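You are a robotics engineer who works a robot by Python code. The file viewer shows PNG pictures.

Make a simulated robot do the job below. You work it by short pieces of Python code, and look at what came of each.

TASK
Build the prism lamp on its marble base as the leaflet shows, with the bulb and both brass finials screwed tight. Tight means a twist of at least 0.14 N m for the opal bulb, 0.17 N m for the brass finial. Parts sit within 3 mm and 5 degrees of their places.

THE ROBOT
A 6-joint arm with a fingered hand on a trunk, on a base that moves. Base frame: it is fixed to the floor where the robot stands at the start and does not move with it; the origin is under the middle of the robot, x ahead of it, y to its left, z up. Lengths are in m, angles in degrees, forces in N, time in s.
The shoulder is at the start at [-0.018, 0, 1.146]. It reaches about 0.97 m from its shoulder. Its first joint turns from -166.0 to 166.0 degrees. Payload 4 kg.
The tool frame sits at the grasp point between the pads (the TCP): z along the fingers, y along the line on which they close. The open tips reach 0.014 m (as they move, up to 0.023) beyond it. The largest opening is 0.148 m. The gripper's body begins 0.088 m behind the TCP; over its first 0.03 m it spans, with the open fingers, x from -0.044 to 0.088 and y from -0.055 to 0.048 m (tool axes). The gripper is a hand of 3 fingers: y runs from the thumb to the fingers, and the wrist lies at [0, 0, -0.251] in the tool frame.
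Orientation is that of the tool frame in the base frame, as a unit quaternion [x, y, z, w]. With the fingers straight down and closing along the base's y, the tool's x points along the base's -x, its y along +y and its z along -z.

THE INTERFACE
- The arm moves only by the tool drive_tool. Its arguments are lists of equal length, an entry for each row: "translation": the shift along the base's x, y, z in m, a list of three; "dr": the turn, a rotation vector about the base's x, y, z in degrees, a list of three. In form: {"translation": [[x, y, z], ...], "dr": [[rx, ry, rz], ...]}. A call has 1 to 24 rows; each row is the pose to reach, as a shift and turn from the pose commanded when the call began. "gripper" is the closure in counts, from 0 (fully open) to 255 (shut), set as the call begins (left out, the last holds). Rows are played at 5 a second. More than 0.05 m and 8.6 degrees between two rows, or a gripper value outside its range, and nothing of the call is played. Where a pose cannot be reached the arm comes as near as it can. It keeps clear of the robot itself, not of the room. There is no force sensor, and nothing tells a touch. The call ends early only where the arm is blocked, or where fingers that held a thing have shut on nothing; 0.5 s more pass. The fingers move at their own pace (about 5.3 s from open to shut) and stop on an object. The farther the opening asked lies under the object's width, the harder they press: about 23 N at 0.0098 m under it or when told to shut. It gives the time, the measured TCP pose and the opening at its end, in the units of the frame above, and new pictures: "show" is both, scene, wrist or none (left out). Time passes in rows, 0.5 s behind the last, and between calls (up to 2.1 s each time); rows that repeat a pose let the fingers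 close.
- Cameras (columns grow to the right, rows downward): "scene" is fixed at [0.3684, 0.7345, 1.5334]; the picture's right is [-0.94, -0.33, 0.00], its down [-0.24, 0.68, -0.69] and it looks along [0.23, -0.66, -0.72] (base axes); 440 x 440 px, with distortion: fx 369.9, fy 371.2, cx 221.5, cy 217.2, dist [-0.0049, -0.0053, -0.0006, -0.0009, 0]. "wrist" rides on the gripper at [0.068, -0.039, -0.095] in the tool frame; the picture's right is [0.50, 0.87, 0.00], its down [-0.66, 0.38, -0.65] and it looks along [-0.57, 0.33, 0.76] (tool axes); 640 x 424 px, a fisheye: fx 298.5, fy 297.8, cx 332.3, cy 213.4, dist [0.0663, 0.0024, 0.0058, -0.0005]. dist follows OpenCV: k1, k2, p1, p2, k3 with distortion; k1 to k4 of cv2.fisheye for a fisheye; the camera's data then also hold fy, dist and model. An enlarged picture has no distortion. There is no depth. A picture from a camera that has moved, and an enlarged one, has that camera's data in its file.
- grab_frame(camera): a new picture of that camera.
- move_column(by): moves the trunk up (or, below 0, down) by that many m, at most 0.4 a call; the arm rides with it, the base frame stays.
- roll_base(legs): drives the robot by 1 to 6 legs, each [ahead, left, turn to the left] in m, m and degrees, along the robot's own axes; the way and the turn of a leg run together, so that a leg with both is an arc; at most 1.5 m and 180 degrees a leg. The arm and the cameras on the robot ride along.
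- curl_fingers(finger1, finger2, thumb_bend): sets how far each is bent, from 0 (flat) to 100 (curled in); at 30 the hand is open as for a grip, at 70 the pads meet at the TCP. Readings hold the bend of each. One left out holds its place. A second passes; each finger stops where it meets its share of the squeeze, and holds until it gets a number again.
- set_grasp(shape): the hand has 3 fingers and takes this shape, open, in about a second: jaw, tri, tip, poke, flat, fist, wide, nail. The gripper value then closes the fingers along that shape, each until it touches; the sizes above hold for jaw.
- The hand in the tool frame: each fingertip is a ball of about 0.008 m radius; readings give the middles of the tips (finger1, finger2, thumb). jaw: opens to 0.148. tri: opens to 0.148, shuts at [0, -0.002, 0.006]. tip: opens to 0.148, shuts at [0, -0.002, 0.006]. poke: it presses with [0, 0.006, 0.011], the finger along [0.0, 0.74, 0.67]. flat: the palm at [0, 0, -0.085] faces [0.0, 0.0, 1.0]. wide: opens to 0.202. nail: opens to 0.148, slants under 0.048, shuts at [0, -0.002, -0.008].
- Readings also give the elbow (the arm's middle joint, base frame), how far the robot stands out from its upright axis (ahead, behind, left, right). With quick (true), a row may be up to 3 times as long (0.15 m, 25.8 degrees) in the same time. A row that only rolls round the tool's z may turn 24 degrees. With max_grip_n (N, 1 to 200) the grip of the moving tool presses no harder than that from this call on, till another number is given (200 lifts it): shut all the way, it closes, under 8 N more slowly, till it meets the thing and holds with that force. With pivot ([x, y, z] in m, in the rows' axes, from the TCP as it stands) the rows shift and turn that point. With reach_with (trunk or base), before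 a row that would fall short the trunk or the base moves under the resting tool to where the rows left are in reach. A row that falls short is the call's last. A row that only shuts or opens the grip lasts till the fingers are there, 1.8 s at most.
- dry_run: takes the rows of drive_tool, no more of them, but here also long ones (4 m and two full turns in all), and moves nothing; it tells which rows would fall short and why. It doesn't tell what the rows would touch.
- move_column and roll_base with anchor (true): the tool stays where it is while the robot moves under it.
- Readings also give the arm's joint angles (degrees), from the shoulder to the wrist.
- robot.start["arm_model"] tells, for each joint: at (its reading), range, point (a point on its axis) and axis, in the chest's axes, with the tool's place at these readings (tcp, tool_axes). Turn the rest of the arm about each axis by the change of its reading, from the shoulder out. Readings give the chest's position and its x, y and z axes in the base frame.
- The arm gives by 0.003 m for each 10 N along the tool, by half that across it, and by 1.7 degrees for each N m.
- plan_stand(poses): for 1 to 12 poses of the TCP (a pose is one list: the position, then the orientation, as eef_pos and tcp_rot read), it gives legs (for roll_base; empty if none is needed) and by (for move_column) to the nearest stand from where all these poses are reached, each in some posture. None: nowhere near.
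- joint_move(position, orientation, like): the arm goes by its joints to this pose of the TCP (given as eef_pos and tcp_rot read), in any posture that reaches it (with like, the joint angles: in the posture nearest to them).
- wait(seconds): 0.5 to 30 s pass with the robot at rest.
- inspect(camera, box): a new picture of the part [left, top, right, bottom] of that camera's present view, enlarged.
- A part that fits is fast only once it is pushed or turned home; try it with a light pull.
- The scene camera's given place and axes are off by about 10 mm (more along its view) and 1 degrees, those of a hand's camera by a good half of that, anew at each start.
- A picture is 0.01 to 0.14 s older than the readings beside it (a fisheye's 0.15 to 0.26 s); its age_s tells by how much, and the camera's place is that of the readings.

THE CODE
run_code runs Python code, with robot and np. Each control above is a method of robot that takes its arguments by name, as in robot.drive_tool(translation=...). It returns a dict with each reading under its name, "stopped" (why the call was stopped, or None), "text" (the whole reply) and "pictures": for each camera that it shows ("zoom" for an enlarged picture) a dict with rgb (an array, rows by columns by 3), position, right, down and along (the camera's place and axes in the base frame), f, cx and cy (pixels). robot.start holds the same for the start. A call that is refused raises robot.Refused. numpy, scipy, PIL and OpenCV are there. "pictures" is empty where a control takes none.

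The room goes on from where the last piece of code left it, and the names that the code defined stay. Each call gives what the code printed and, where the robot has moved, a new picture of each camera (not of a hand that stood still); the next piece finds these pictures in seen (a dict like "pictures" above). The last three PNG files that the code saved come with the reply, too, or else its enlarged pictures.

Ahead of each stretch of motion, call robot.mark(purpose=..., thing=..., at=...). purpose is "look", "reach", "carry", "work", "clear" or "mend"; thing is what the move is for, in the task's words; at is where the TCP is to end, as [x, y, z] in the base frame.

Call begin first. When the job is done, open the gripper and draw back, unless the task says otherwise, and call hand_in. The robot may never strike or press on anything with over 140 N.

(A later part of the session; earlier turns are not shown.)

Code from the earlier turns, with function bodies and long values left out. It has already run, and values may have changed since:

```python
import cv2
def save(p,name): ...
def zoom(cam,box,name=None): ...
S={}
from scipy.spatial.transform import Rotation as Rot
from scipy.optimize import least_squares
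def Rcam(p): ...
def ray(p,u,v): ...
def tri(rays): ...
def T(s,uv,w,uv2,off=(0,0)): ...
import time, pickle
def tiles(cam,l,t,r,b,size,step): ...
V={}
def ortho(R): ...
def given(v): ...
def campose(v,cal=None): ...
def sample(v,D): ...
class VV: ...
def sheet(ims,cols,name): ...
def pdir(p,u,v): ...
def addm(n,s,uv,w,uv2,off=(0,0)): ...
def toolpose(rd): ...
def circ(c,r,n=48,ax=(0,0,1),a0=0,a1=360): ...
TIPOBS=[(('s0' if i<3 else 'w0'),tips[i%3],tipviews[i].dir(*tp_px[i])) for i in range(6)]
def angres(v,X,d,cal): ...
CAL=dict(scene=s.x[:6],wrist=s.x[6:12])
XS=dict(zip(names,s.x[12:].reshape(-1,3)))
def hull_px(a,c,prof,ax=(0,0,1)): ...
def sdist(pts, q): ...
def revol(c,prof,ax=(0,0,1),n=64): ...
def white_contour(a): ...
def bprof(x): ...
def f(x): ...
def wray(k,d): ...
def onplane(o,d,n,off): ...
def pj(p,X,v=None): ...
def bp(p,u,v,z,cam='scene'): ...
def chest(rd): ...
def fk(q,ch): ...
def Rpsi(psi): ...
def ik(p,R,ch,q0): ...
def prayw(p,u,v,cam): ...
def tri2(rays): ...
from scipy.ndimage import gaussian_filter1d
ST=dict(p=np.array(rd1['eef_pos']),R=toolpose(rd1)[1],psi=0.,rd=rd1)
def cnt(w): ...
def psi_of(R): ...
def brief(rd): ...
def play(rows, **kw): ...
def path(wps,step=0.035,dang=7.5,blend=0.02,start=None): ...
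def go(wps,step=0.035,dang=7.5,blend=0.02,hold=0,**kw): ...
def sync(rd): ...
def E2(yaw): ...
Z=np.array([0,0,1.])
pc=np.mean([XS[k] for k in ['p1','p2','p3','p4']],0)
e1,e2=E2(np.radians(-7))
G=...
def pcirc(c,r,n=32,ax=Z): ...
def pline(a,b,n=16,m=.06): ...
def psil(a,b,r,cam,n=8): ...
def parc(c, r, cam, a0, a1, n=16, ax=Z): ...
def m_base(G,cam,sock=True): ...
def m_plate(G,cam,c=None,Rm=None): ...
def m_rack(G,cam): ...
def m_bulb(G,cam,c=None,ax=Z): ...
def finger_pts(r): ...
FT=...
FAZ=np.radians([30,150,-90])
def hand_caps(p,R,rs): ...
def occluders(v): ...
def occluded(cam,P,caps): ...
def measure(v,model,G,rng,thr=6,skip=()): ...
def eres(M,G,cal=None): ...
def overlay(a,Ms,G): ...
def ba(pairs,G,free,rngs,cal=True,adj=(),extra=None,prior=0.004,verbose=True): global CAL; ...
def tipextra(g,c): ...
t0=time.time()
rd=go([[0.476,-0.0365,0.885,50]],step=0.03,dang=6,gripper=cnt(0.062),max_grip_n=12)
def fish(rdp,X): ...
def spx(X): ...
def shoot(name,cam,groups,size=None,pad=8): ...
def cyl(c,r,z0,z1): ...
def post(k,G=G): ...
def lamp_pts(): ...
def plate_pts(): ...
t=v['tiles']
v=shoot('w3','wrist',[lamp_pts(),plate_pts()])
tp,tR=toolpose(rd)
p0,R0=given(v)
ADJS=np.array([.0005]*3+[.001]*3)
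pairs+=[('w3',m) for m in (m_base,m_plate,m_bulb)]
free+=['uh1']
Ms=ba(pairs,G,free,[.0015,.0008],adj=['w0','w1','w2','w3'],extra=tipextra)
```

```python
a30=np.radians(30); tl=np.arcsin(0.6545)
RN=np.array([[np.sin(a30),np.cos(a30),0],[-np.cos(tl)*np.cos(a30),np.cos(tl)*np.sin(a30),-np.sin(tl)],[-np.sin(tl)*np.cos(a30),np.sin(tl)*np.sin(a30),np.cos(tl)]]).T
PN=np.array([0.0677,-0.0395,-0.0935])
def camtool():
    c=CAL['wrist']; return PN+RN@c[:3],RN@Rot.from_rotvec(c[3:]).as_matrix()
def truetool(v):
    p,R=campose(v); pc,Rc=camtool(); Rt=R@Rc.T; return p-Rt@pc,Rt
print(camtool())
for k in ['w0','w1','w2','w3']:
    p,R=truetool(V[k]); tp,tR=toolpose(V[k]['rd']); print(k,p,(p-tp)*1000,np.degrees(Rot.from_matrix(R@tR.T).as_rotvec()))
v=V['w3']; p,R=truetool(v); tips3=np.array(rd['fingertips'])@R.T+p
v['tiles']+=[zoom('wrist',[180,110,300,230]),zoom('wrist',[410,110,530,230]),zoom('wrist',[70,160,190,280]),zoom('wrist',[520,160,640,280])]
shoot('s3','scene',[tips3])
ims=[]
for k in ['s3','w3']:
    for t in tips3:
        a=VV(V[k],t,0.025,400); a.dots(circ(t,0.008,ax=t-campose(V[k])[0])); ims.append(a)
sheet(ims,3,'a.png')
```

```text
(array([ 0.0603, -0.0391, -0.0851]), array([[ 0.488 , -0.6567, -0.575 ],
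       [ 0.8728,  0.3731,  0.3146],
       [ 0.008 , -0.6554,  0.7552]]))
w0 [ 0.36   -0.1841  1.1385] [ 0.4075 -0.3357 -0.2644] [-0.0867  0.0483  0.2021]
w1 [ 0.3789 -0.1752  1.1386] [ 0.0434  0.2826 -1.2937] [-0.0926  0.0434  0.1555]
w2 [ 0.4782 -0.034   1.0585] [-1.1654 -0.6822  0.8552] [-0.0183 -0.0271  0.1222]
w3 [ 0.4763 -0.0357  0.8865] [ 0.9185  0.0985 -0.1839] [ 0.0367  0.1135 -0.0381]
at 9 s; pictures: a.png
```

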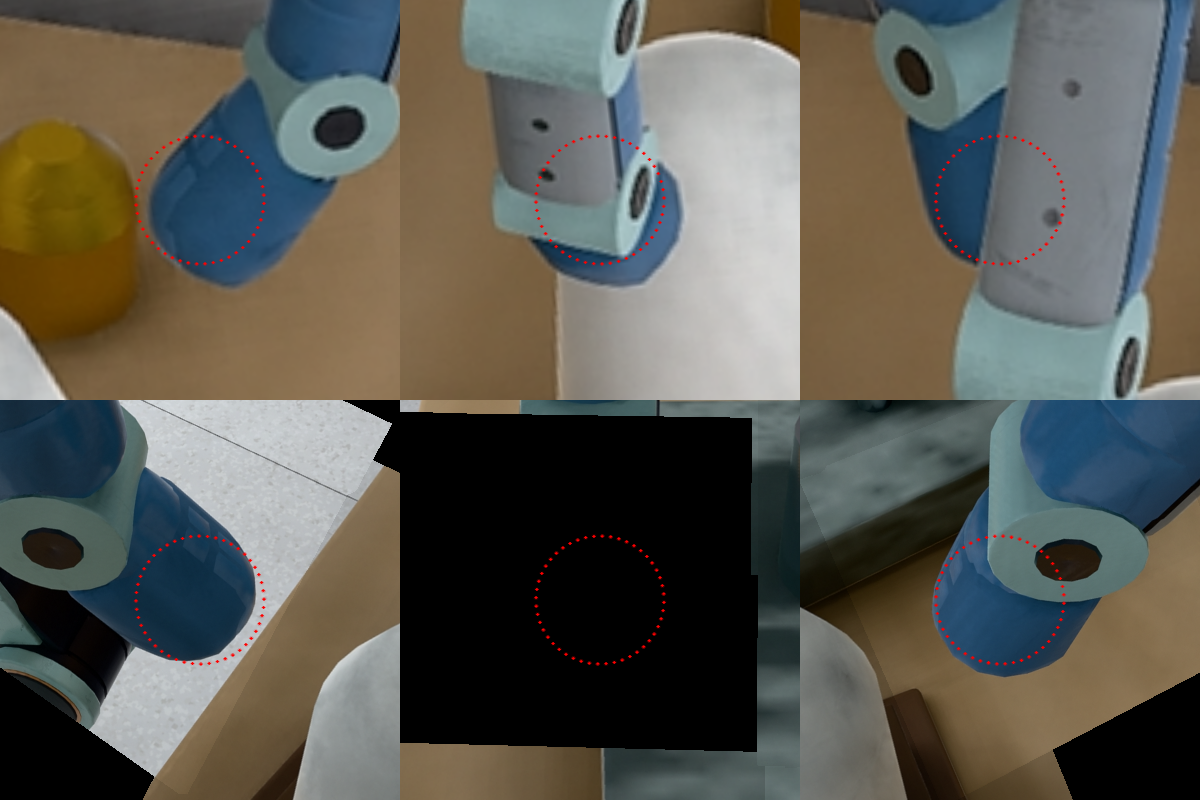

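```python
from scipy import ndimage
FG=dict(frb=.037,fzb=-.09,fL1=.051,fL2=.0335,fL3=.022,fk=.75,fw1=.0098,fw2=.009)
def fchain(q1,q2,g):
    a=np.array([q1,q1-q2,q1-q2*(1+g['fk'])]); L=np.array([g['fL1'],g['fL2'],g['fL3']])
    return np.vstack([[0,0],np.cumsum(np.stack([L*np.sin(a),L*np.cos(a)],1),0)])+[g['frb'],g['fzb']]
def fik(r,z,g): return least_squares(lambda q:fchain(q[0],q[1],g)[3]-[r,z],[.5,.6]).x
def capX(i,j,q,g,side):
    f=fchain(q[0],q[1],g)[j]; az=FAZ[i]; return np.array([f[0]*np.cos(az),f[0]*np.sin(az),f[1]])+side*g['fw%d'%j]*np.array([-np.sin(az),np.cos(az),0])
V['w0']['tiles']; CAPS=[]; ims=[]; Q0={}
for k,wk in [('w0','w0'),('w2','w2'),('w3','w3'),('s0','w0'),('s2','w2'),('s3','w3')]:
    p,R=truetool(V[wk]); camt=R.T@(campose(V[k])[0]-p)
    for i in range(3):
        t=V[wk]['rd']['fingertips'][i]; q=fik(np.hypot(t[0],t[1]),t[2],FG); Q0[wk,i]=q
        lat=camt@[-np.sin(FAZ[i]),np.cos(FAZ[i]),0]
        if abs(lat)/np.linalg.norm(camt)<.25: continue
        for j in (1,2):
            X=p+R@capX(i,j,q,FG,np.sign(lat)); a=VV(V[k],X,0.01,160)
            im=a.img.astype(float); m=(im[...,1]<85)&(im[...,2]<90)&(im.sum(2)>0); m=ndimage.binary_opening(m,iterations=3)
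            lab,n=ndimage.label(m); best=None
            for l in range(1,n+1):
                mm=lab==l; ring=ndimage.binary_dilation(mm,iterations=9)&~ndimage.binary_dilation(mm,iterations=5)
                if mm[0].any() or mm[-1].any() or mm[:,0].any() or mm[:,-1].any(): continue
                if (im[ring][:,1]>95).mean()>.97 and mm.sum()>300: best=np.array(ndimage.center_of_mass(ndimage.binary_fill_holes(mm)))[::-1]
            if best is not None:
                CAPS.append((k,wk,i,j,np.sign(lat),a.dir(*best))); cv2.circle(a.img,tuple(int(round(b)) for b in best),2,(255,0,0),-1)
            ims.append(a)
sheet(ims,8,'a.png'); print(len(CAPS))
G.update(FG)
for (wk,i),q in Q0.items(): G['tilt1%s%d'%(wk,i)],G['tilt2%s%d'%(wk,i)]=q
G['tiltfk']=G['fk']
def capextra(g,c):
    g=dict(g); g['fk']=g['tiltfk']; r=[]; cw=c['wrist']; pc,Rc=PN+RN@cw[:3],RN@Rot.from_rotvec(cw[3:]).as_matrix(); TT={}
    for wk in ['w0','w2','w3']:
        p,R=campose(V[wk],c); Rt=R@Rc.T; TT[wk]=(p-Rt@pc,Rt)
    for k,wk,i,j,sd,d in CAPS:
        p,R=TT[wk]; X=p+R@capX(i,j,(g['tilt1%s%d'%(wk,i)],g['tilt2%s%d'%(wk,i)]),g,sd)
        r+=list(angres(V[k],X,d,c)/(0.0003 if k[0]=='s' else 0.002))
    for (wk,i) in Q0:
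        t=V[wk]['rd']['fingertips'][i]; r+=list((fchain(g['tilt1%s%d'%(wk,i)],g['tilt2%s%d'%(wk,i)],g)[3]-[np.hypot(t[0],t[1]),t[2]])/0.0004)
    return np.array(r)
G.update(dp=.05,hx1=.023,hx2=.069,hy=.048,pa=.088,pb=.066,pth=.008)
free=[k for k in free if k not in ('dp','hx1','hx2','hy','pa','pb','pth')]
ffree=[k for k in G if k.startswith('tilt') or (k in FG and k!='fk')]
ADJS=np.array([.001]*3+[.0025]*3)
t0=time.time()
Ms=ba(pairs,G,free+ffree,[.001],adj=['w0','w1','w2','w3'],extra=capextra); G['fk']=G['tiltfk']
print(time.time()-t0);print({k:round(float(v),4) for k,v in G.items()}); print(CAL); n=len(free+ffree); print(ba.sd[:3],ba.sd[n:n+12]); print([V[k]['adj'] for k in ['w0','w1','w2','w3']]); print(capextra(G,CAL).round(1))
print(camtool())
for k in ['w0','w1','w2','w3']:
    p,R=truetool(V[k]); tp,tR=toolpose(V[k]['rd']); print(k,p,(p-tp)*1000,np.degrees(Rot.from_matrix(R@tR.T).as_rotvec()))
```

```text
19
rng 0.001 med mm [0.09, 0.07, 0.01, 0.16, 0.1, 0.09, 0.02, 0.06, 0.09, 0.07, 0.08, 0.03, 0.09, 0.08, 0.03, 0.04, 0.08, 0.05, 0.09]
12.657166242599487
{'bx': 0.5662, 'by': 0.1119, 'byaw': 1.4438, 'zslab': 0.785, 'zsock': 0.8288, 'zcol': 0.9487, 'dp': 0.05, 'rso': 0.0199, 'rsi': 0.0134, 'rpost': 0.0048, 'rcol': 0.0089, 'rstud': 0.003, 'sa': 0.088, 'sb': 0.065, 'px': 0.5488, 'py': 0.3895, 'pyaw': -0.1268, 'pz': 0.7805, 'pa': 0.088, 'pb': 0.066, 'pth': 0.008, 'hx1': 0.023, 'hx2': 0.069, 'hy': 0.048, 'rh': 0.009, 'rsm': 0.0034, 'rk': 0.01, 'hk': 0.027, 'kx': 0.8012, 'ky': 0.3595, 'kyaw': -0.1272, 'kz': 0.9169, 'ka': 0.1118, 'kb': 0.0521, 'ux': 0.4757, 'uy': -0.0381, 'uz': 0.862, 'ur0': 0.0136, 'ur': 0.02, 'uh1': 0.0125, 'uh2': 0.058, 'uh3': 0.0749, 'ur3': 0.016, 'frb': 0.0374, 'fzb': -0.0899, 'fL1': 0.052, 'fL2': 0.035, 'fL3': 0.0202, 'fk': 0.7019, 'fw1': 0.009,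 'fw2': 0.0072, 'tilt1w00': 0.5892, 'tilt2w00': 0.243, 'tilt1w01': 0.571, 'tilt2w01': 0.2068, 'tilt1w02': 0.5771, 'tilt2w02': 0.2134, 'tilt1w20': 0.503, 'tilt2w20': 0.6558, 'tilt1w21': 0.5265, 'tilt2w21': 0.6932, 'tilt1w22': 0.5446, 'tilt2w22': 0.7287, 'tilt1w30': 0.4548, 'tilt2w30': 0.6812, 'tilt1w31': 0.4551, 'tilt2w31': 0.6902, 'tilt1w32': 0.4735, 'tilt2w32': 0.7352, 'tiltfk': 0.7019}
{'scene': array([ 0.0011, -0.0099,  0.0142, -0.0011,  0.0151,  0.0222]), 'wrist': array([-0.0046, -0.0011,  0.012 , -0.0019, -0.0113,  0.002 ])}
[0.0007 0.0006 0.0018] [0.0016 0.0011 0.0009 0.0009 0.0013 0.0013 0.0002 0.0006 0.0007 0.0012 0.0014 0.001 ]
[array([ 0.0008, -0.0001,  0.001 , -0.0022,  0.0016,  0.0011]), array([ 0.0012,  0.0008,  0.0003, -0.003 ,  0.001 ,  0.001 ]), array([-0.0026, -0.0008, -0.0003, -0.0026,  0.0005,  0.0011]), array([ 0.0005,  0.0001, -0.0011,  0.0039,  0.0011, -0.0037])]
[ 0.4  1.2  0.1 -0.6 -0.7 -0.6  1.2  0.6  1.2  0.6 -0.5 -0.7 -2.1  0.7  1.6  0.5 -0.7  0.4  1.   0.2 -1.   1.8 -0.2  1.4 -1.  -1.2 -0.1  1.6  1.1 -0.2 -1.
  2.1  1.1  1.  -0.4 -0.3  1.4 -0.1 -0.3  0.6 -0.8 -0.3  0.1 -1.1 -0.3 -0.5 -0.6  0.  -2.8 -0.7  0.5  3.1  0.5 -0.2 -7.3 -3.   0.4 -0.6  2.1 -0.2 -0.3  2.
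 -0.2  1.   1.9  0.4  0.3  0.9 -1.8  1.3  1.8 -0.   0.1 -1.9 -3.8]
(array([ 0.0593, -0.04  , -0.0837]), array([[ 0.4922, -0.6547, -0.5737],
       [ 0.8704,  0.3757,  0.3182],
       [ 0.0072, -0.6559,  0.7548]]))
w0 [ 0.3603 -0.1844  1.1389] [ 0.655  -0.5512  0.0792] [-0.1701  0.0958  0.1848]
w1 [ 0.3793 -0.1753  1.1386] [ 0.3779  0.2417 -1.2734] [-0.1641  0.0769  0.1514]
w2 [ 0.4778 -0.0339  1.0582] [-1.6282 -0.5889  0.5732] [-0.072  -0.023   0.1295]
w3 [ 0.4758 -0.036   0.8862] [ 0.3816 -0.1524 -0.5139] [ 0.0194  0.0853 -0.0492]
at 9 s; pictures: a.png
```

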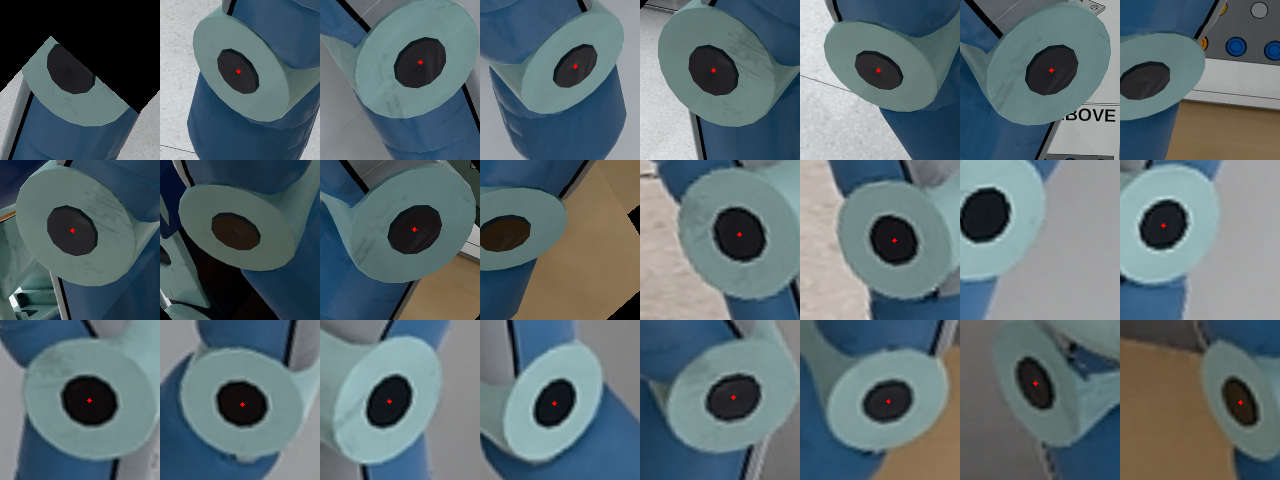

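```python
rd=go([[0.476,-0.0384,0.850,50]],step=0.015,gripper=cnt(0.052))
def here(n=1): return [list(ST['p'])+[ST['psi']]]*n
rd=play(here(1),gripper=255,max_grip_n=12); print(rd['fingertips'],rd['bend'])
```

```text
t 10.4 pos [ 0.4775 -0.0375  0.8514] err [1.5 0.9 1.4] rot err [-0.26  0.01  0.05] psi 50.0 w 0.0518 q [17.4, 28.9, 0.0, 132.4, 7.1, 12.7, -164.3]  
t 11.6 pos [ 0.4775 -0.0375  0.8515] err [1.5 0.9 1.5] rot err [-0.26  0.01  0.05] psi 50.0 w 0.0365 q [17.4, 28.8, 0.0, 132.5, 7.2, 12.7, -164.3]  
[[0.0217, 0.0119, 0.005], [-0.0225, 0.0121, 0.0048], [0.0004, -0.0259, 0.0061]] [61.0, 61.0, 60.0]
at 12 s; pictures: scene, wrist
```

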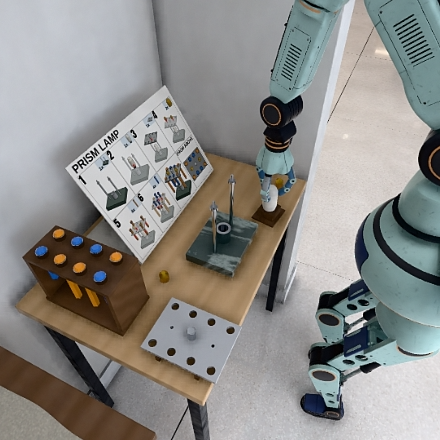

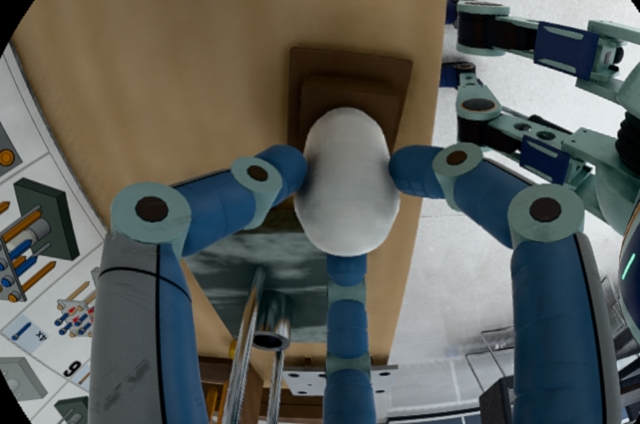

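```python
robot.mark(purpose='carry',thing='opal bulb',at=[0.566,0.112,0.90])
r1=[[0.476,-0.0384,z,50] for z in (0.855,0.866,0.882)]
r2=path([[0.476,-0.0384,0.905,50],[0.485,0.02,0.975,42],[0.505,0.115,0.99,30],[0.566,0.112,0.99,25],[0.566,0.112,0.932,25]],step=0.03,blend=0.02,start=r1[-1])
print(len(r1+r2)); print(np.array(r2).round(3)); 
assert min(np.hypot(*(np.array(r2)[:,:2]-post(k)[:2]).T).min() for k in (1,-1))>0.044
rd=play(r1+r2); print(rd['fingertips'])
shoot('s4','scene',[lamp_pts(),cyl(post(0),.07,.95,1.04)])
shoot('w4','wrist',[cyl(post(0),.065,.80,.967),plate_pts()],size=140)
sheet([VV(V['s4'],[.566,.112,.88],.07,800),VV(V['w4'],[.566,.112,.90],.07,800)],2,'a.png')
```

```text
16
[[ 0.476 -0.038  0.892 49.988]
 [ 0.477 -0.031  0.914 48.952]
 [ 0.48  -0.013  0.935 46.517]
 [ 0.483  0.005  0.957 44.065]
 [ 0.486  0.026  0.975 41.302]
 [ 0.492  0.053  0.98  37.886]
 [ 0.498  0.08   0.984 34.457]
 [ 0.504  0.107  0.989 30.985]
 [ 0.529  0.114  0.99  28.035]
 [ 0.557  0.112  0.989 25.74 ]
 [ 0.566  0.112  0.966 25.   ]
 [ 0.566  0.112  0.942 25.   ]
 [ 0.566  0.112  0.932 25.   ]]
t 15.2 pos [0.5654 0.1126 0.9314] err [-0.6  0.6 -0.6] rot err [-0.07  0.34  0.18] psi 25.0 w 0.0366 q [-5.5, 23.0, 0.0, 118.1, -1.1, 32.9, -108.8]  
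[[0.0217, 0.0119, 0.005], [-0.0225, 0.0121, 0.0048], [0.0004, -0.0259, 0.0061]]
at 15 s; pictures: scene, wrist, a.png
```

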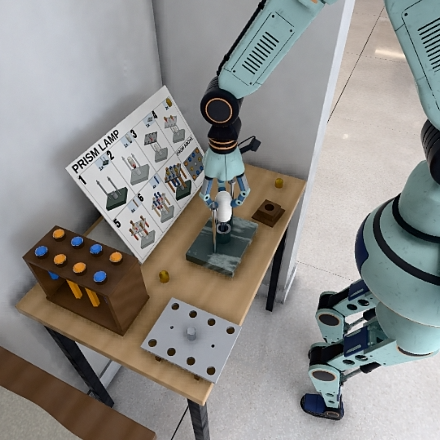

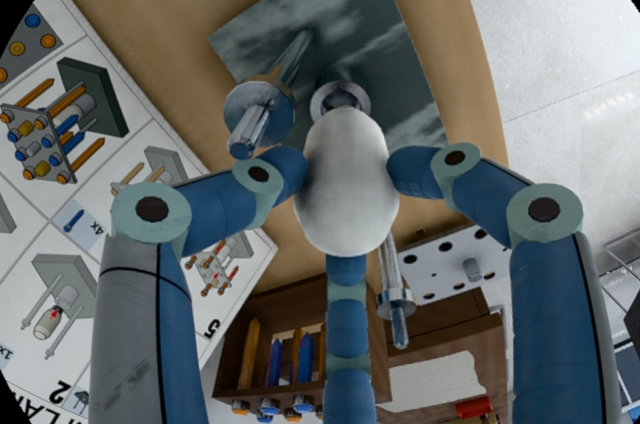

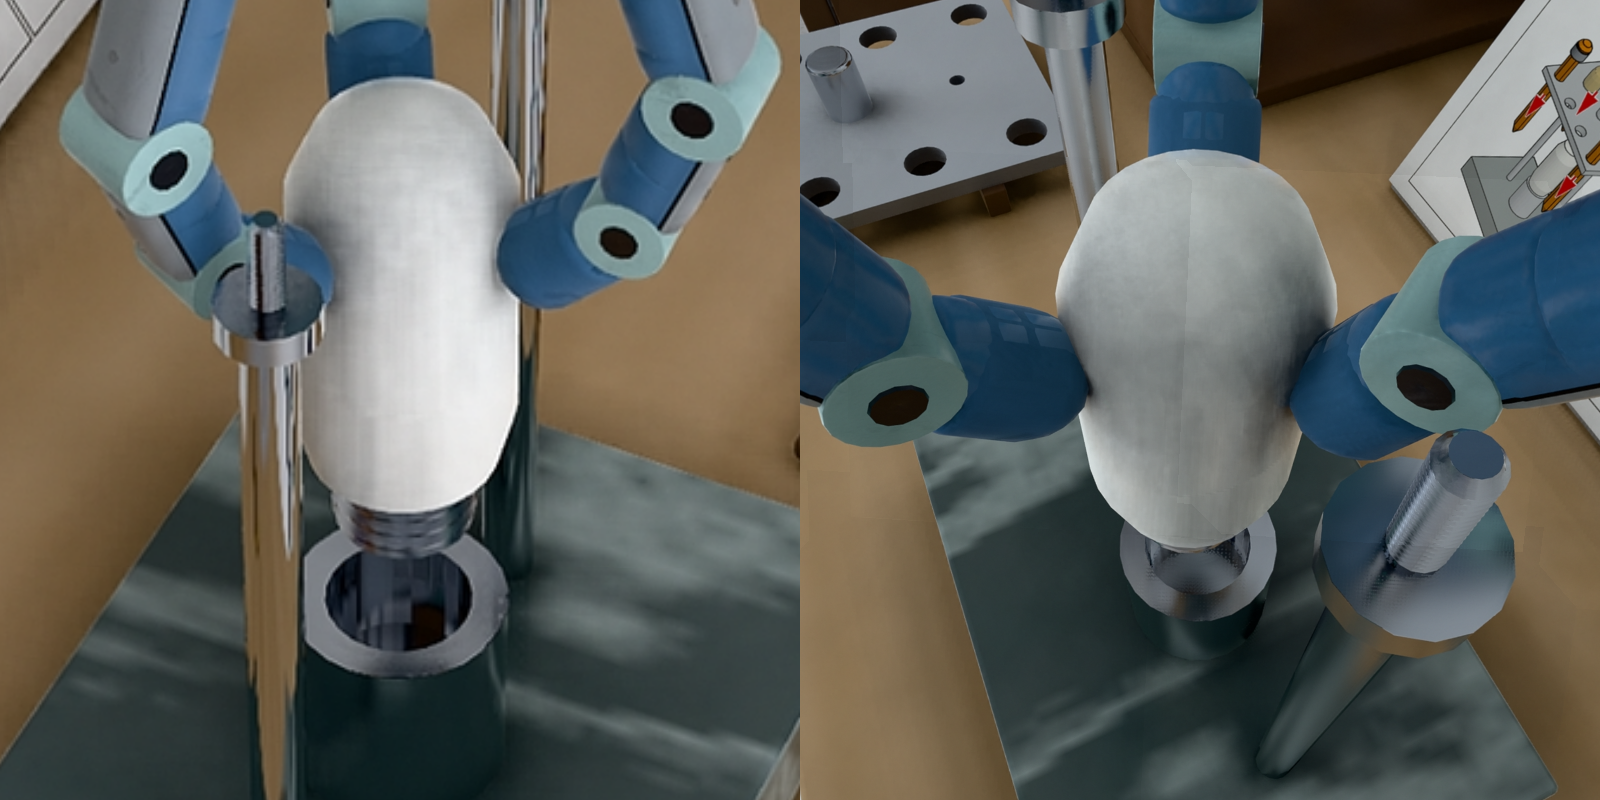

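```python
def prev(c,ax,prof,cam,nc=36,nl=8,wantmask=False):
    ax=ax/np.linalg.norm(ax); w=cam-c; h=w@ax; w=w-ax*h; D=np.linalg.norm(w); w/=D; s=np.cross(ax,w); Ps=[];Ts=[]
    a=np.linspace(0,2*np.pi,nc,endpoint=False)[:,None]; U=np.cos(a)*w+np.sin(a)*s; TU=-np.sin(a)*w+np.cos(a)*s
    for z,r in prof: Ps.append(c+ax*z+r*U); Ts.append(TU)
    okl=[]
    for (z0,r0),(z1,r1) in zip(prof[:-1],prof[1:]):
        k=(r1-r0)/(z1-z0+1e-9); cc=(r0+k*(h-z0))/D; okl+=[abs(cc)<.98]*(2*nl); cc=np.clip(cc,-.999,.999)
        for sg in (1,-1):
            u=cc*w+sg*np.sqrt(1-cc*cc)*s; P,Tn=pline(c+ax*z0+r0*u,c+ax*z1+r1*u,nl,.1); Ps.append(P);Ts.append(Tn)
    P=np.vstack(Ps);Tn=np.vstack(Ts)
    if not MASK[0]: return P,Tn
    zc=c-cam; L=np.linalg.norm(zc); zc/=L; B=np.array([s,np.cross(zc,s)]); pr=lambda X:((X-cam)@B.T)/((X-cam)@zc)[:,None]*L
    return P,Tn,(sdist(pr(P),pr(revol(c,prof,ax,180)))>-0.00006)&np.r_[np.ones(nc*len(prof),bool),okl]
MASK=[False]
_measure=measure
def measure(v,model,G,rng,thr=6,skip=()):
    M=_measure(v,model,G,rng,thr,skip)
    MASK[0]=True; prim=model(G,campose(v)[0]); MASK[0]=False
    mk=np.concatenate([prim[k][2] if len(prim[k])>2 else np.ones(len(prim[k][0]),bool) for k in M['keys']])
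    k=mk[M['good']]; M.update(good=M['good']&mk,m=M['m'][k],n=M['n'][k],L=M['L'][k]); return M
def axof(G,n): a=np.array([G[n+'tiltx'],G[n+'tilty'],1.]); return a/np.linalg.norm(a)
def posof(G,n): return np.array([G[n+'x'],G[n+'y'],G[n+'z']])
def newpose(n,p): G.update({n+'x':p[0],n+'y':p[1],n+'z':p[2],n+'tiltx':0.,n+'tilty':0.}); return [n+k for k in ('x','y','z','tiltx','tilty')]
def bulbprof(G): return [(0,G['ur0']),(-G['uh1'],G['ur']),(-G['uh2'],G['ur']),(-G['uh3'],G['ur3'])]
def m_hb(G,cam): return dict(b=prev(posof(G,'h'),axof(G,'h'),bulbprof(G),cam))
def lock(k,models,rngs=(.003,.002,.001,.0006)):
    global ADJS
    ADJS=np.array([.003]*3+[.005]*3); M=ba([(k,m) for m in models],G,[],rngs,cal=False,adj=[k],verbose=False); ADJS=np.array([.001]*3+[.0025]*3)
    p,R=truetool(V[k]); cp,cR=V[k]['cmd']
    print(k,'fit',[(int(m['good'].sum()),round(float(np.median(np.abs(eres(m,G)*m['L'])))*1000,2)) for m in M if m['good'].any()],'true',p,'true-cmd',((p-cp)*1000).round(2),np.degrees(Rot.from_matrix(R@cR.T).as_rotvec()).round(3)); return M
V['w4']['occ']=[(np.array([.566,.112,.925]),np.array([.566,.112,.88]),.021)]
M1=lock('w4',[m_base,m_plate])
fr_=newpose('h',[.5655,.112,.943])
M2=ba([('w4',m_hb),('s4',m_hb)],G,fr_+['ur0','uh1','uh2','uh3','ur3'],[.003,.002,.001,.0006],cal=False)
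print({k:round(float(G[k]),4) for k in fr_+['ur0','uh1','uh2','uh3','ur3']}); c=posof(G,'h');ax=axof(G,'h'); print('bottom',c-ax*.095,'socket',post(0))
p,R=truetool(V['w4']); print('in tool',R.T@(c-p),R.T@ax)
a=overlay(VV(V['s4'],[.566,.112,.88],.07,800),M1+M2,G); b=overlay(VV(V['w4'],[.566,.112,.90],.07,800),M1+M2,G)
for x in (a,b): x.dots(circ(c-ax*.095,.011,ax=ax),(255,255,0))
sheet([a,b],2,'a.png')
```

```text
w4 fit [(97, 0.06), (120, 0.06)] true [0.5648 0.1117 0.9333] true-cmd [-1.19 -0.28  1.34] [-0.192  0.424  0.257]
rng 0.003 med mm [0.06, 0.09]
rng 0.002 med mm [0.04, 0.07]
rng 0.001 med mm [0.03, 0.06]
rng 0.0006 med mm [0.03, 0.06]
{'hx': 0.566, 'hy': 0.1112, 'hz': 0.9424, 'htiltx': 0.0164, 'htilty': -0.027, 'ur0': 0.0151, 'uh1': 0.0119, 'uh2': 0.0605, 'uh3': 0.072, 'ur3': 0.0172}
bottom [0.5645 0.1138 0.8474] socket [0.5662 0.1119 0.    ]
in tool [-0.0008 -0.001  -0.009 ] [ 0.0049 -0.0313 -0.9995]
at 15 s; pictures: a.png
```

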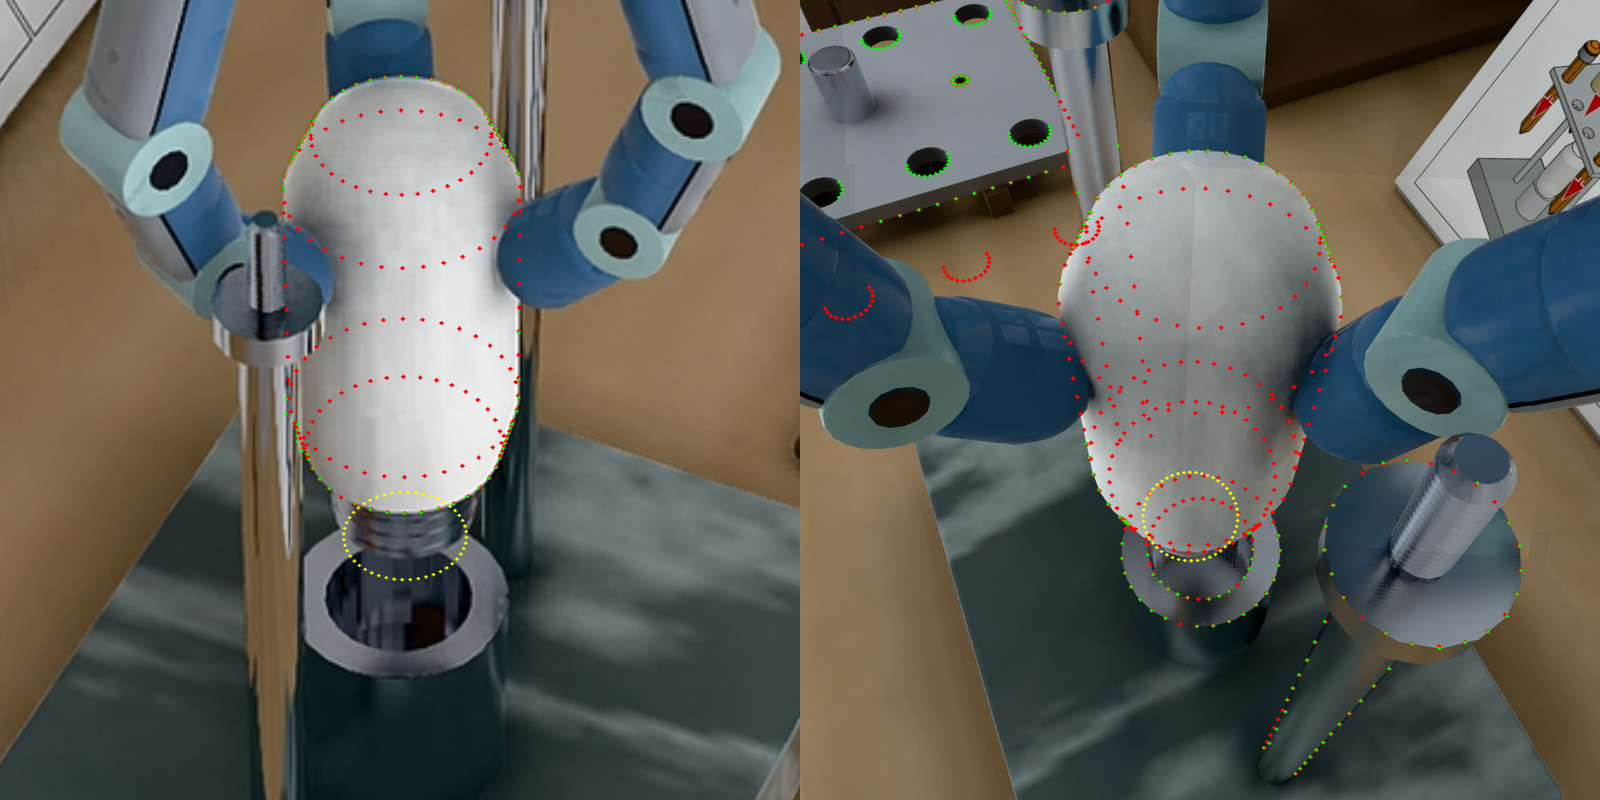

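```python
TILT=[0.,0.]
def lin(tgt,n,tilt=None,**kw):
    global TILT
    a=np.r_[ST['p'],ST['psi'],TILT]; b=np.r_[tgt,TILT if tilt is None else tilt]
    rows=[list(a+(b-a)*(i+1)/n) for i in range(n)]; TILT=list(b[4:]); return play(rows,**kw)
rd=lin([0.5663,0.1124,0.908,24.5],4,tilt=[-1.5,-0.95])
def see_bulb(n,guess,show=True):
    shoot('s%d'%n,'scene',[cyl(post(0),.03,.82,.93)])
    shoot('w%d'%n,'wrist',[cyl(post(0),.06,.80,.967),plate_pts()],size=150)
    w='w%d'%n; V[w]['occ']=[(post(0)+Z*(guess-.015),post(0)+Z*(guess-.065),.021)]
    M1=lock(w,[m_base,m_plate]); fr_=newpose('h',post(0)+Z*guess)
    M2=ba([(w,m_hb),('s%d'%n,m_hb)],G,fr_,[.003,.002,.001,.0006],cal=False,verbose=False)
    c=posof(G,'h');ax=axof(G,'h'); print('top z %.4f'%c[2],'tilt',np.degrees(ax[:2]).round(2),'bottom off mm',((c-ax*.088-post(0))*1000).round(2),'fit',[round(float(np.median(np.abs(eres(m,G)*m['L'])))*1000,2) for m in M2])
    p,R=truetool(V[w]); print('in tool',R.T@(c-p),R.T@ax)
    if show: sheet([VV(V['s%d'%n],post(0)+Z*.87,.06,700),VV(V[w],post(0)+Z*.89,.06,700)],2,'a.png')
see_bulb(5,.9185)
```

```text
t 16.3 pos [0.5666 0.1128 0.9079] err [ 0.3  0.4 -0.1] rot err [ 0.1  -0.17  0.21] psi 24.5 w 0.0366 q [-6.4, 25.6, 0.0, 119.4, -4.6, 27.8, -104.4]  
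w5 fit [(56, 0.1), (19, 0.06)] true [0.5661 0.1127 0.9087] true-cmd [-0.19  0.25  0.69] [0.156 0.018 0.388]
top z 0.9181 tilt [-0.21 -0.55] bottom off mm [  1.08   0.79 830.1 ] fit [0.04, 0.15]
in tool [-0.0005 -0.0013 -0.0094] [ 0.0023 -0.0352 -0.9994]
at 16 s; pictures: scene, wrist, a.png
```

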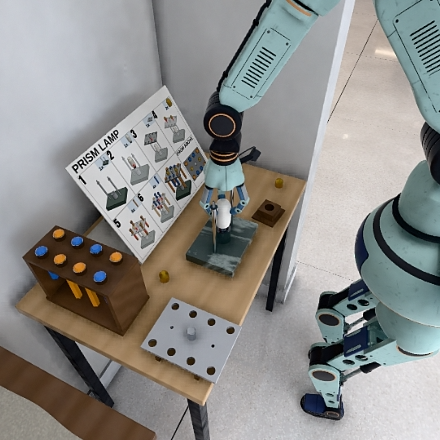

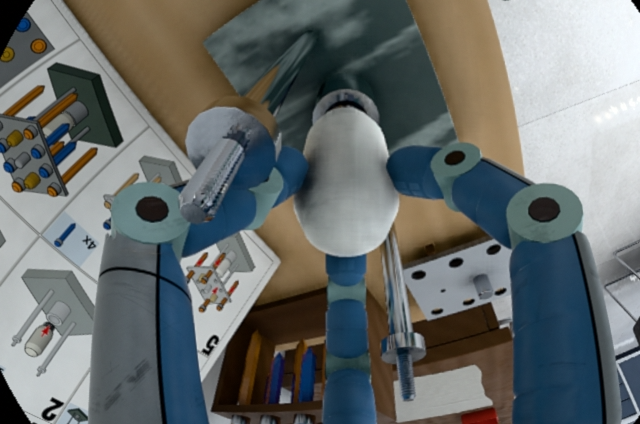

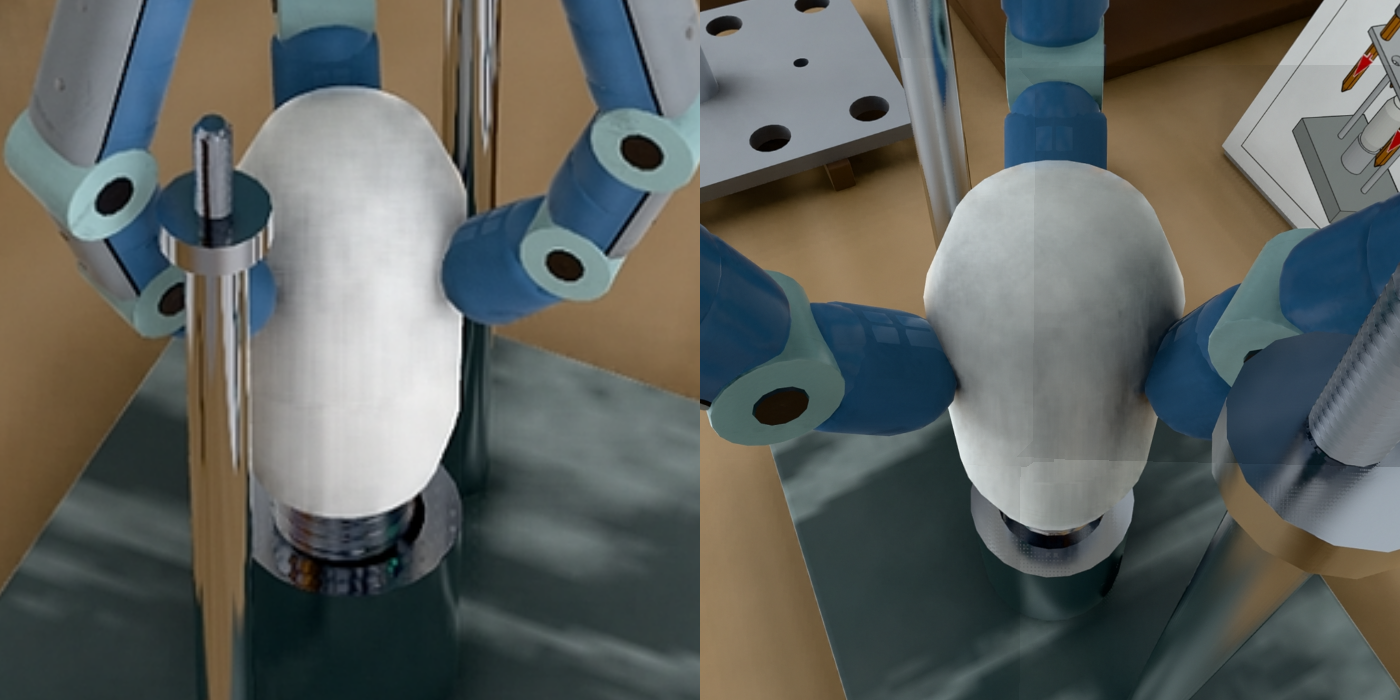

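```python
TILT=[-1.7,-0.9]
rd=play([[0.5656,0.1120,z,24.5]+TILT for z in (0.9075,0.9055,0.903,0.9005,0.899)])
see_bulb(6,.9095); print(rd['fingertips'])
```

```text
t 17.6 pos [0.5662 0.1116 0.9024] err [ 0.6 -0.4  3.4] rot err [-0.2  -0.09  0.46] psi 24.5 w 0.0371 q [-6.6, 26.6, 0.0, 119.3, -5.9, 27.4, -103.0]  
w6 fit [(86, 0.05), (53, 0.08)] true [0.565  0.1123 0.9022] true-cmd [-0.58  0.31  3.15] [-0.386  0.046  0.421]
top z 0.9120 tilt [-0.2 -0.3] bottom off mm [  0.21   0.28 824.05] fit [0.04, 0.1]
in tool [-0.0007 -0.0013 -0.0099] [ 0.0069 -0.0425 -0.9991]
[[0.0205, 0.0119, 0.0054], [-0.0225, 0.0121, 0.0048], [0.0, -0.0255, 0.0052]]
at 18 s; pictures: scene, wrist, a.png
```

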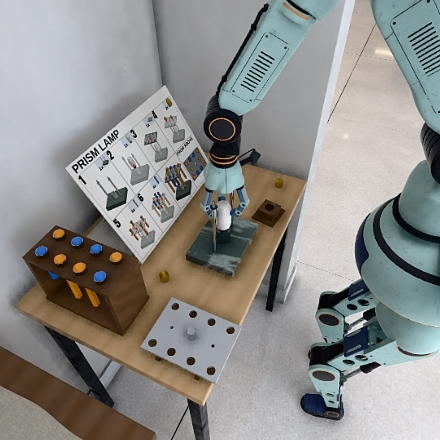

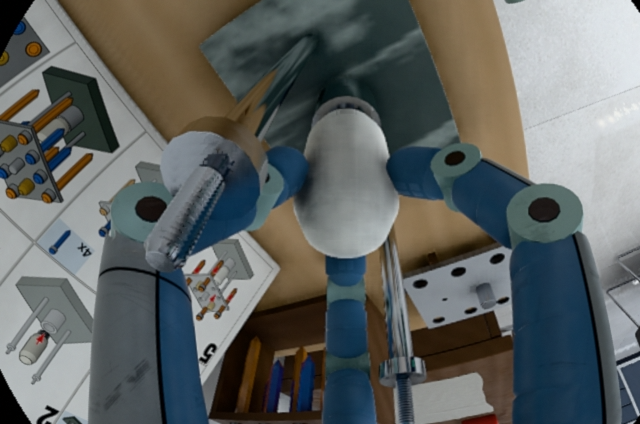

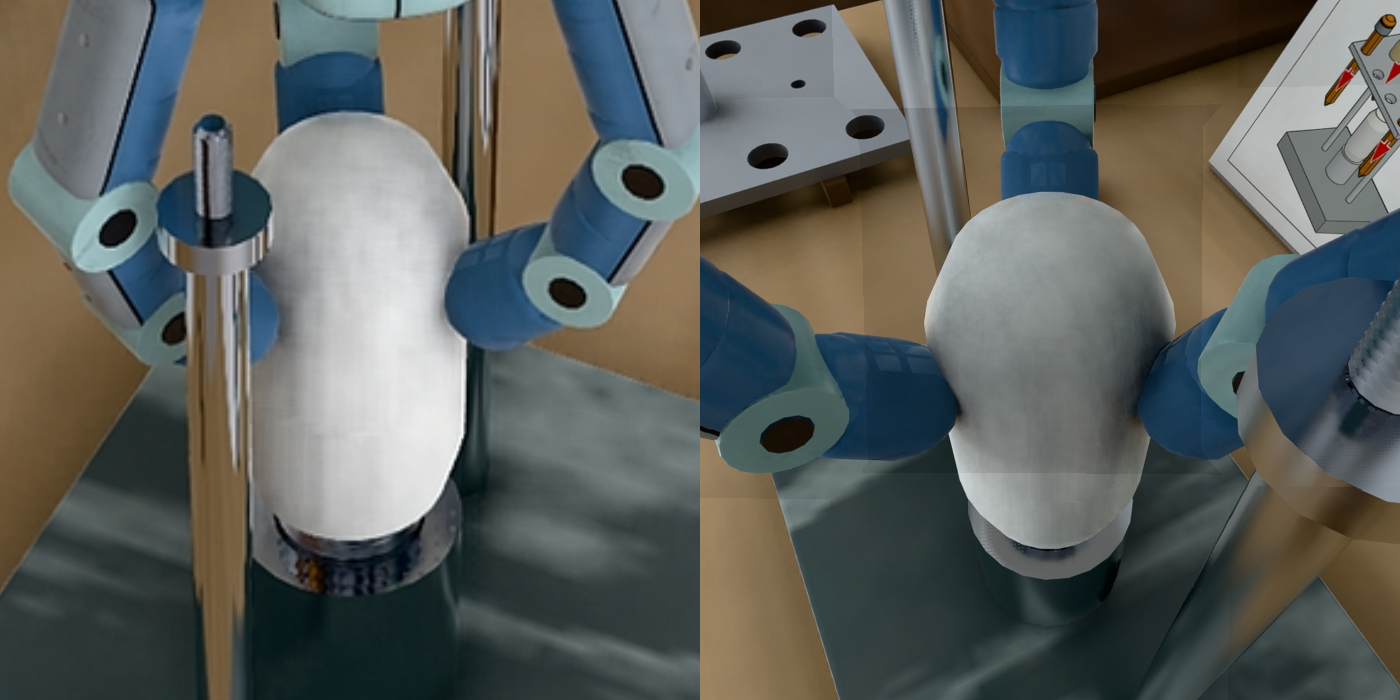

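```python
FG2={k:G[k] for k in FG}
_fc={}
def fpts(r,z=0.006):
    k=(round(r,4),round(z,4))
    if k not in _fc: q=fik(r,z,FG2); _fc[k]=fchain(q[0],q[1],FG2)
    return _fc[k]
finger_pts=fpts
def hand_spheres(rs,zs=(.006,)*3):
    P=[];rad=[]
    for az,r,z in zip(FAZ,rs,zs):
        f=fpts(r,z); Q=np.stack([f[:,0]*np.cos(az),f[:,0]*np.sin(az),f[:,1]],1)
        for i,rr in enumerate((.0102,.0095,.0088)):
            for t in np.linspace(0,1,14): P.append(Q[i]+(Q[i+1]-Q[i])*t); rad.append(rr)
    for x in np.linspace(-.044,.044,23):
        for y in np.linspace(-.048,.048,25): P.append([x,y,-.085]); rad.append(0)
    P.append([.0677,-.039,-.102]); rad.append(.02)
    return np.array(P),np.array(rad)
def dcyl(P,c,r,z0,z1):
    a=np.hypot(P[:,0]-c[0],P[:,1]-c[1])-r; b=np.maximum(z0-P[:,2],P[:,2]-z1)
    return np.hypot(np.maximum(a,0),np.maximum(b,0))+np.minimum(np.maximum(a,b),0)
def dposts(P):
    zc=G['zcol']; return np.min([dcyl(P,post(k),r,z0,z1) for k in (1,-1) for r,z0,z1 in [(.005,.78,zc),(.009,zc-.006,zc),(.003,zc,zc+.018)]],0)
def pose2(psi,al,ztip,yc=0.015):
    R=Rpsi(psi)@Rot.from_euler('x',-al,degrees=True).as_matrix(); return post(0)+Z*ztip-R@np.array([0,yc,.006]),R
print(pose2(0,10,.9)[1]@[0,0,-.1], fpts(.03), fpts(.082))
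def clear(H,p,R): return (dposts(H[0]@R.T+p)-H[1]).min()
def ranges(c,ps,m=.003):
    lab,n=ndimage.label(c>m); return [(ps[lab==l][0],ps[lab==l][-1]) for l in range(1,n+1)]
ps=np.arange(-100,90)
H3=hand_spheres([.0255]*3); print('3f',ranges(np.array([clear(H3,*pose2(p,1.9,.896,0)) for p in ps]),ps,.002))
for nm,th in [('open',(.082,.006)),('wide',(.109,-.012))]:
  Hs=[hand_spheres([r,r,th[0]],[.006,.006,th[1]]) for r in (.030,.038)]
  for ztip in (.897,.891,.886):
    for al in (0,4,8,12,16):
        c=np.array([min(clear(H,*pose2(p,al,ztip)) for H in Hs) for p in ps]); print(nm,ztip,al,ranges(c,ps),'mid',round(c[(ps>-45)&(ps<30)].min()*1000,1))
```

```text
[ 0.     -0.0174  0.0985] [[ 0.0374 -0.0899]
 [ 0.0557 -0.0412]
 [ 0.0445 -0.0081]
 [ 0.03    0.006 ]] [[ 0.0374 -0.0899]
 [ 0.0664 -0.0468]
 [ 0.0784 -0.0139]
 [ 0.082   0.006 ]]
3f [(np.int64(-100), np.int64(-94)), (np.int64(-44), np.int64(-32)), (np.int64(17), np.int64(30)), (np.int64(79), np.int64(86))]
open 0.897 0 [(np.int64(-56), np.int64(42))] mid 4.0
open 0.897 4 [(np.int64(-60), np.int64(45))] mid 6.1
open 0.897 8 [(np.int64(-63), np.int64(49))] mid 8.7
open 0.897 12 [(np.int64(-67), np.int64(52))] mid 11.6
open 0.897 16 [(np.int64(-62), np.int64(47))] mid 9.4
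open 0.891 0 [(np.int64(-56), np.int64(-17)), (np.int64(2), np.int64(42))] mid 0.6
open 0.891 4 [(np.int64(-60), np.int64(45))] mid 3.1
open 0.891 8 [(np.int64(-63), np.int64(49))] mid 6.1
open 0.891 12 [(np.int64(-67), np.int64(52))] mid 6.0
open 0.891 16 [(np.int64(-58), np.int64(43))] mid 3.7
open 0.886 0 [(np.int64(-56), np.int64(-21)), (np.int64(6), np.int64(42))] mid -2.2
open 0.886 4 [(np.int64(-60), np.int64(-16)), (np.int64(2), np.int64(46))] mid 0.7
open 0.886 8 [(np.int64(-64), np.int64(50))] mid 3.9
open 0.886 12 [(np.int64(-65), np.int64(-43)), (np.int64(28), np.int64(50))] mid 1.0
open 0.886 16 [(np.int64(-53), np.int64(-53)), (np.int64(39), np.int64(39))] mid -0.7
wide 0.897 0 [(np.int64(-56), np.int64(42))] mid 9.9
wide 0.897 4 [(np.int64(-60), np.int64(45))] mid 10.3
wide 0.897 8 [(np.int64(-63), np.int64(49))] mid 11.0
wide 0.897 12 [(np.int64(-67), np.int64(52))] mid 11.9
wide 0.897 16 [(np.int64(-62), np.int64(47))] mid 9.4
wide 0.891 0 [(np.int64(-56), np.int64(42))] mid 5.2
wide 0.891 4 [(np.int64(-60), np.int64(45))] mid 5.9
wide 0.891 8 [(np.int64(-63), np.int64(49))] mid 6.9
wide 0.891 12 [(np.int64(-67), np.int64(52))] mid 6.0
wide 0.891 16 [(np.int64(-58), np.int64(43))] mid 3.7
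wide 0.886 0 [(np.int64(-56), np.int64(-16)), (np.int64(1), np.int64(42))] mid 1.5
wide 0.886 4 [(np.int64(-60), np.int64(-13)), (np.int64(-1), np.int64(46))] mid 2.2
wide 0.886 8 [(np.int64(-64), np.int64(50))] mid 3.9
wide 0.886 12 [(np.int64(-65), np.int64(-43)), (np.int64(28), np.int64(50))] mid 1.0
wide 0.886 16 [(np.int64(-53), np.int64(-53)), (np.int64(39), np.int64(39))] mid -0.7
at 18 s; pictures: none, as the robot has not moved
```

```python
robot.mark(purpose='work',thing='opal bulb',at=[0.566,0.112,0.899])
rd=lin([0.5657,0.1119,0.899,17.0],2,tilt=[-1.85,-0.7])
rd=robot.curl_fingers(finger1=54,finger2=54,thumb_bend=30); ST['rd']=rd; brief(rd); print(rd['fingertips'],rd['bend'])
see_bulb(7,.912)
```

```text
t 18.3 pos [0.5662 0.1115 0.9023] err [ 0.5 -0.4  3.3] rot err [ 0.   -0.15  0.38] psi 17.0 w 0.0373 q [-6.6, 26.6, 0.0, 119.2, -5.6, 27.5, -95.9]  
t 19.6 pos [0.5656 0.1112 0.8988] err [-0.1 -0.7 -0.2] rot err [-0.01 -0.04  0.14] psi 17.0 w 0.0691 q [-6.5, 26.9, 0.0, 119.3, -5.8, 27.2, -95.6]  
[[0.0314, 0.0188, 0.0046], [-0.0327, 0.0185, 0.0057], [-0.0003, -0.0584, 0.0077]] [54.0, 54.0, 47.0]
w7 fit [(92, 0.07), (52, 0.06)] true [0.5647 0.1113 0.8996] true-cmd [-1.   -0.58  0.62] [-0.216  0.038  0.243]
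top z 0.9120 tilt [-0.26 -0.18] bottom off mm [  0.28   0.11 824.  ] fit [0.04, 0.08]
in tool [-0.0014 -0.0004 -0.0124] [ 0.0048 -0.0394 -0.9992]
at 20 s; pictures: scene, wrist, a.png
```

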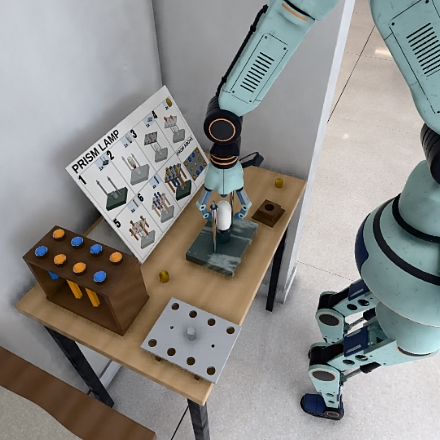

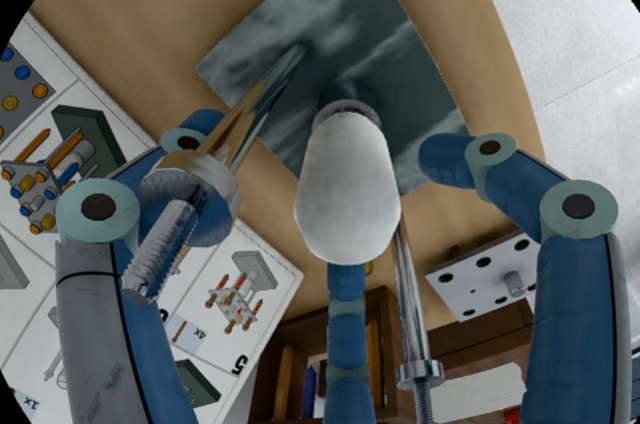

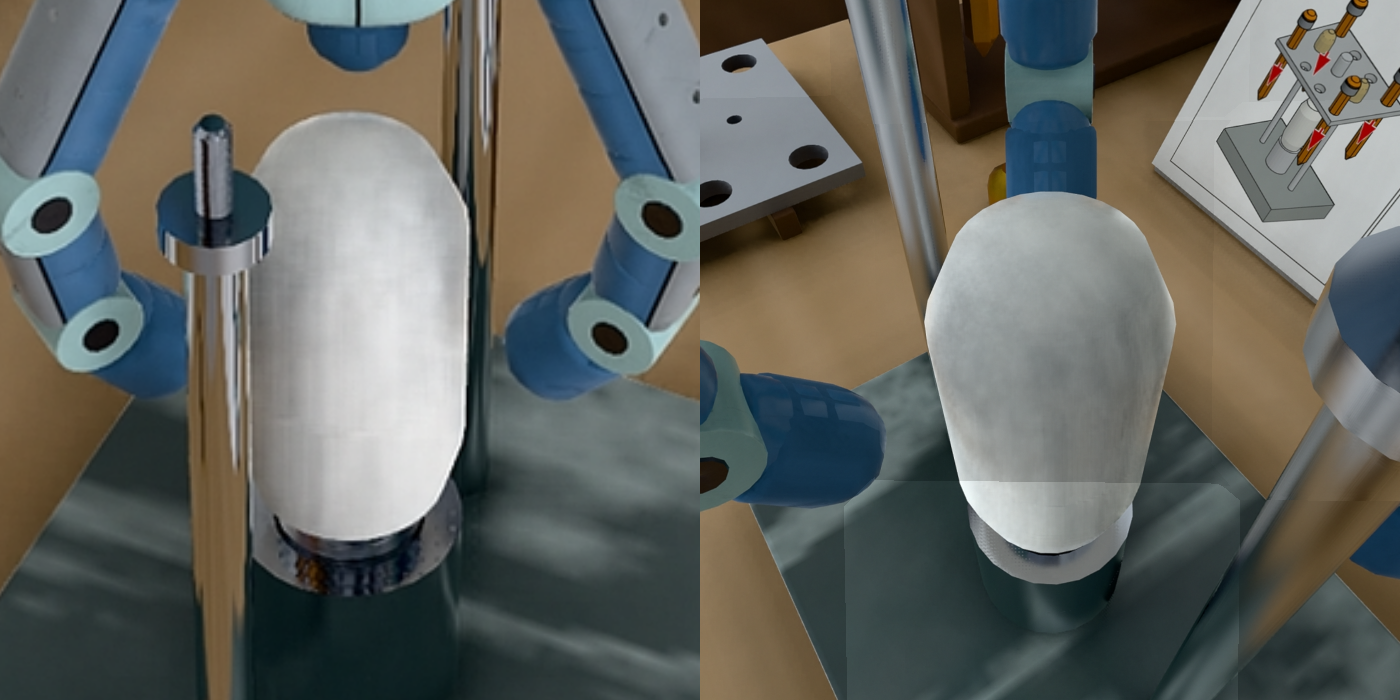

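```python
OFF=np.array([0.0006,0.0002,-0.0006])
def row2(psi,al,ztip,yc=0.015):
    p,R=pose2(psi,al,ztip,yc); t=np.degrees(Rot.from_matrix(R@Rpsi(psi).T).as_rotvec()); return list(p+OFF)+[psi,t[0],t[1]]
def rowpose(r): return np.array(r[:3]),(Rot.from_rotvec(np.radians([r[4],r[5],0])).as_matrix() if len(r)>4 else np.eye(3))@Rpsi(r[3])
HO=hand_spheres([.037,.037,.082]); HC=hand_spheres([.029,.029,.082])
a=np.r_[ST['p'],ST['psi'],TILT]; b=np.array(row2(26,8,.8965))
rows=[list(a+(b-a)*t) for t in (.3,.65,1)]+[row2(p,8,.8965) for p in (33.5,41,46)]
print([round(clear(HO,rowpose(r)[0]-OFF,rowpose(r)[1])*1000,1) for r in rows])
rd=play(rows); print(rd['fingertips'],rd['bend'])
see_bulb(8,.912)
p,R=truetool(V['w8']); print('axis at tips, tool',R.T@(post(0)+Z*.8965-p))
```

```text
[np.float64(12.3), np.float64(16.0), np.float64(15.2), np.float64(15.8), np.float64(10.0), np.float64(5.7)]
t 21.3 pos [0.5777 0.1024 0.9007] err [-0.3  1.1  0.9] rot err [ 0.25 -0.06  0.13] psi 46.0 w 0.0856 q [-0.6, 30.5, 0.0, 111.6, 9.4, 37.7, -143.3]  
[[0.0332, 0.0192, 0.0051], [-0.0327, 0.0185, 0.0057], [0.0004, -0.076, 0.0075]] [54.0, 54.0, 34.0]
w8 fit [(77, 0.05), (33, 0.08)] true [0.578  0.1015 0.9006] true-cmd [0.01 0.24 0.86] [ 0.017 -0.098  0.085]
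top z 0.9122 tilt [-0.05 -0.1 ] bottom off mm [ -0.06   0.14 824.18] fit [0.08, 0.07]
in tool [ 0.0008  0.0174 -0.0093] [ 0.0005  0.1376 -0.9905]
axis at tips, tool [0.0007 0.0151 0.0063]
at 21 s; pictures: scene, wrist, a.png
```

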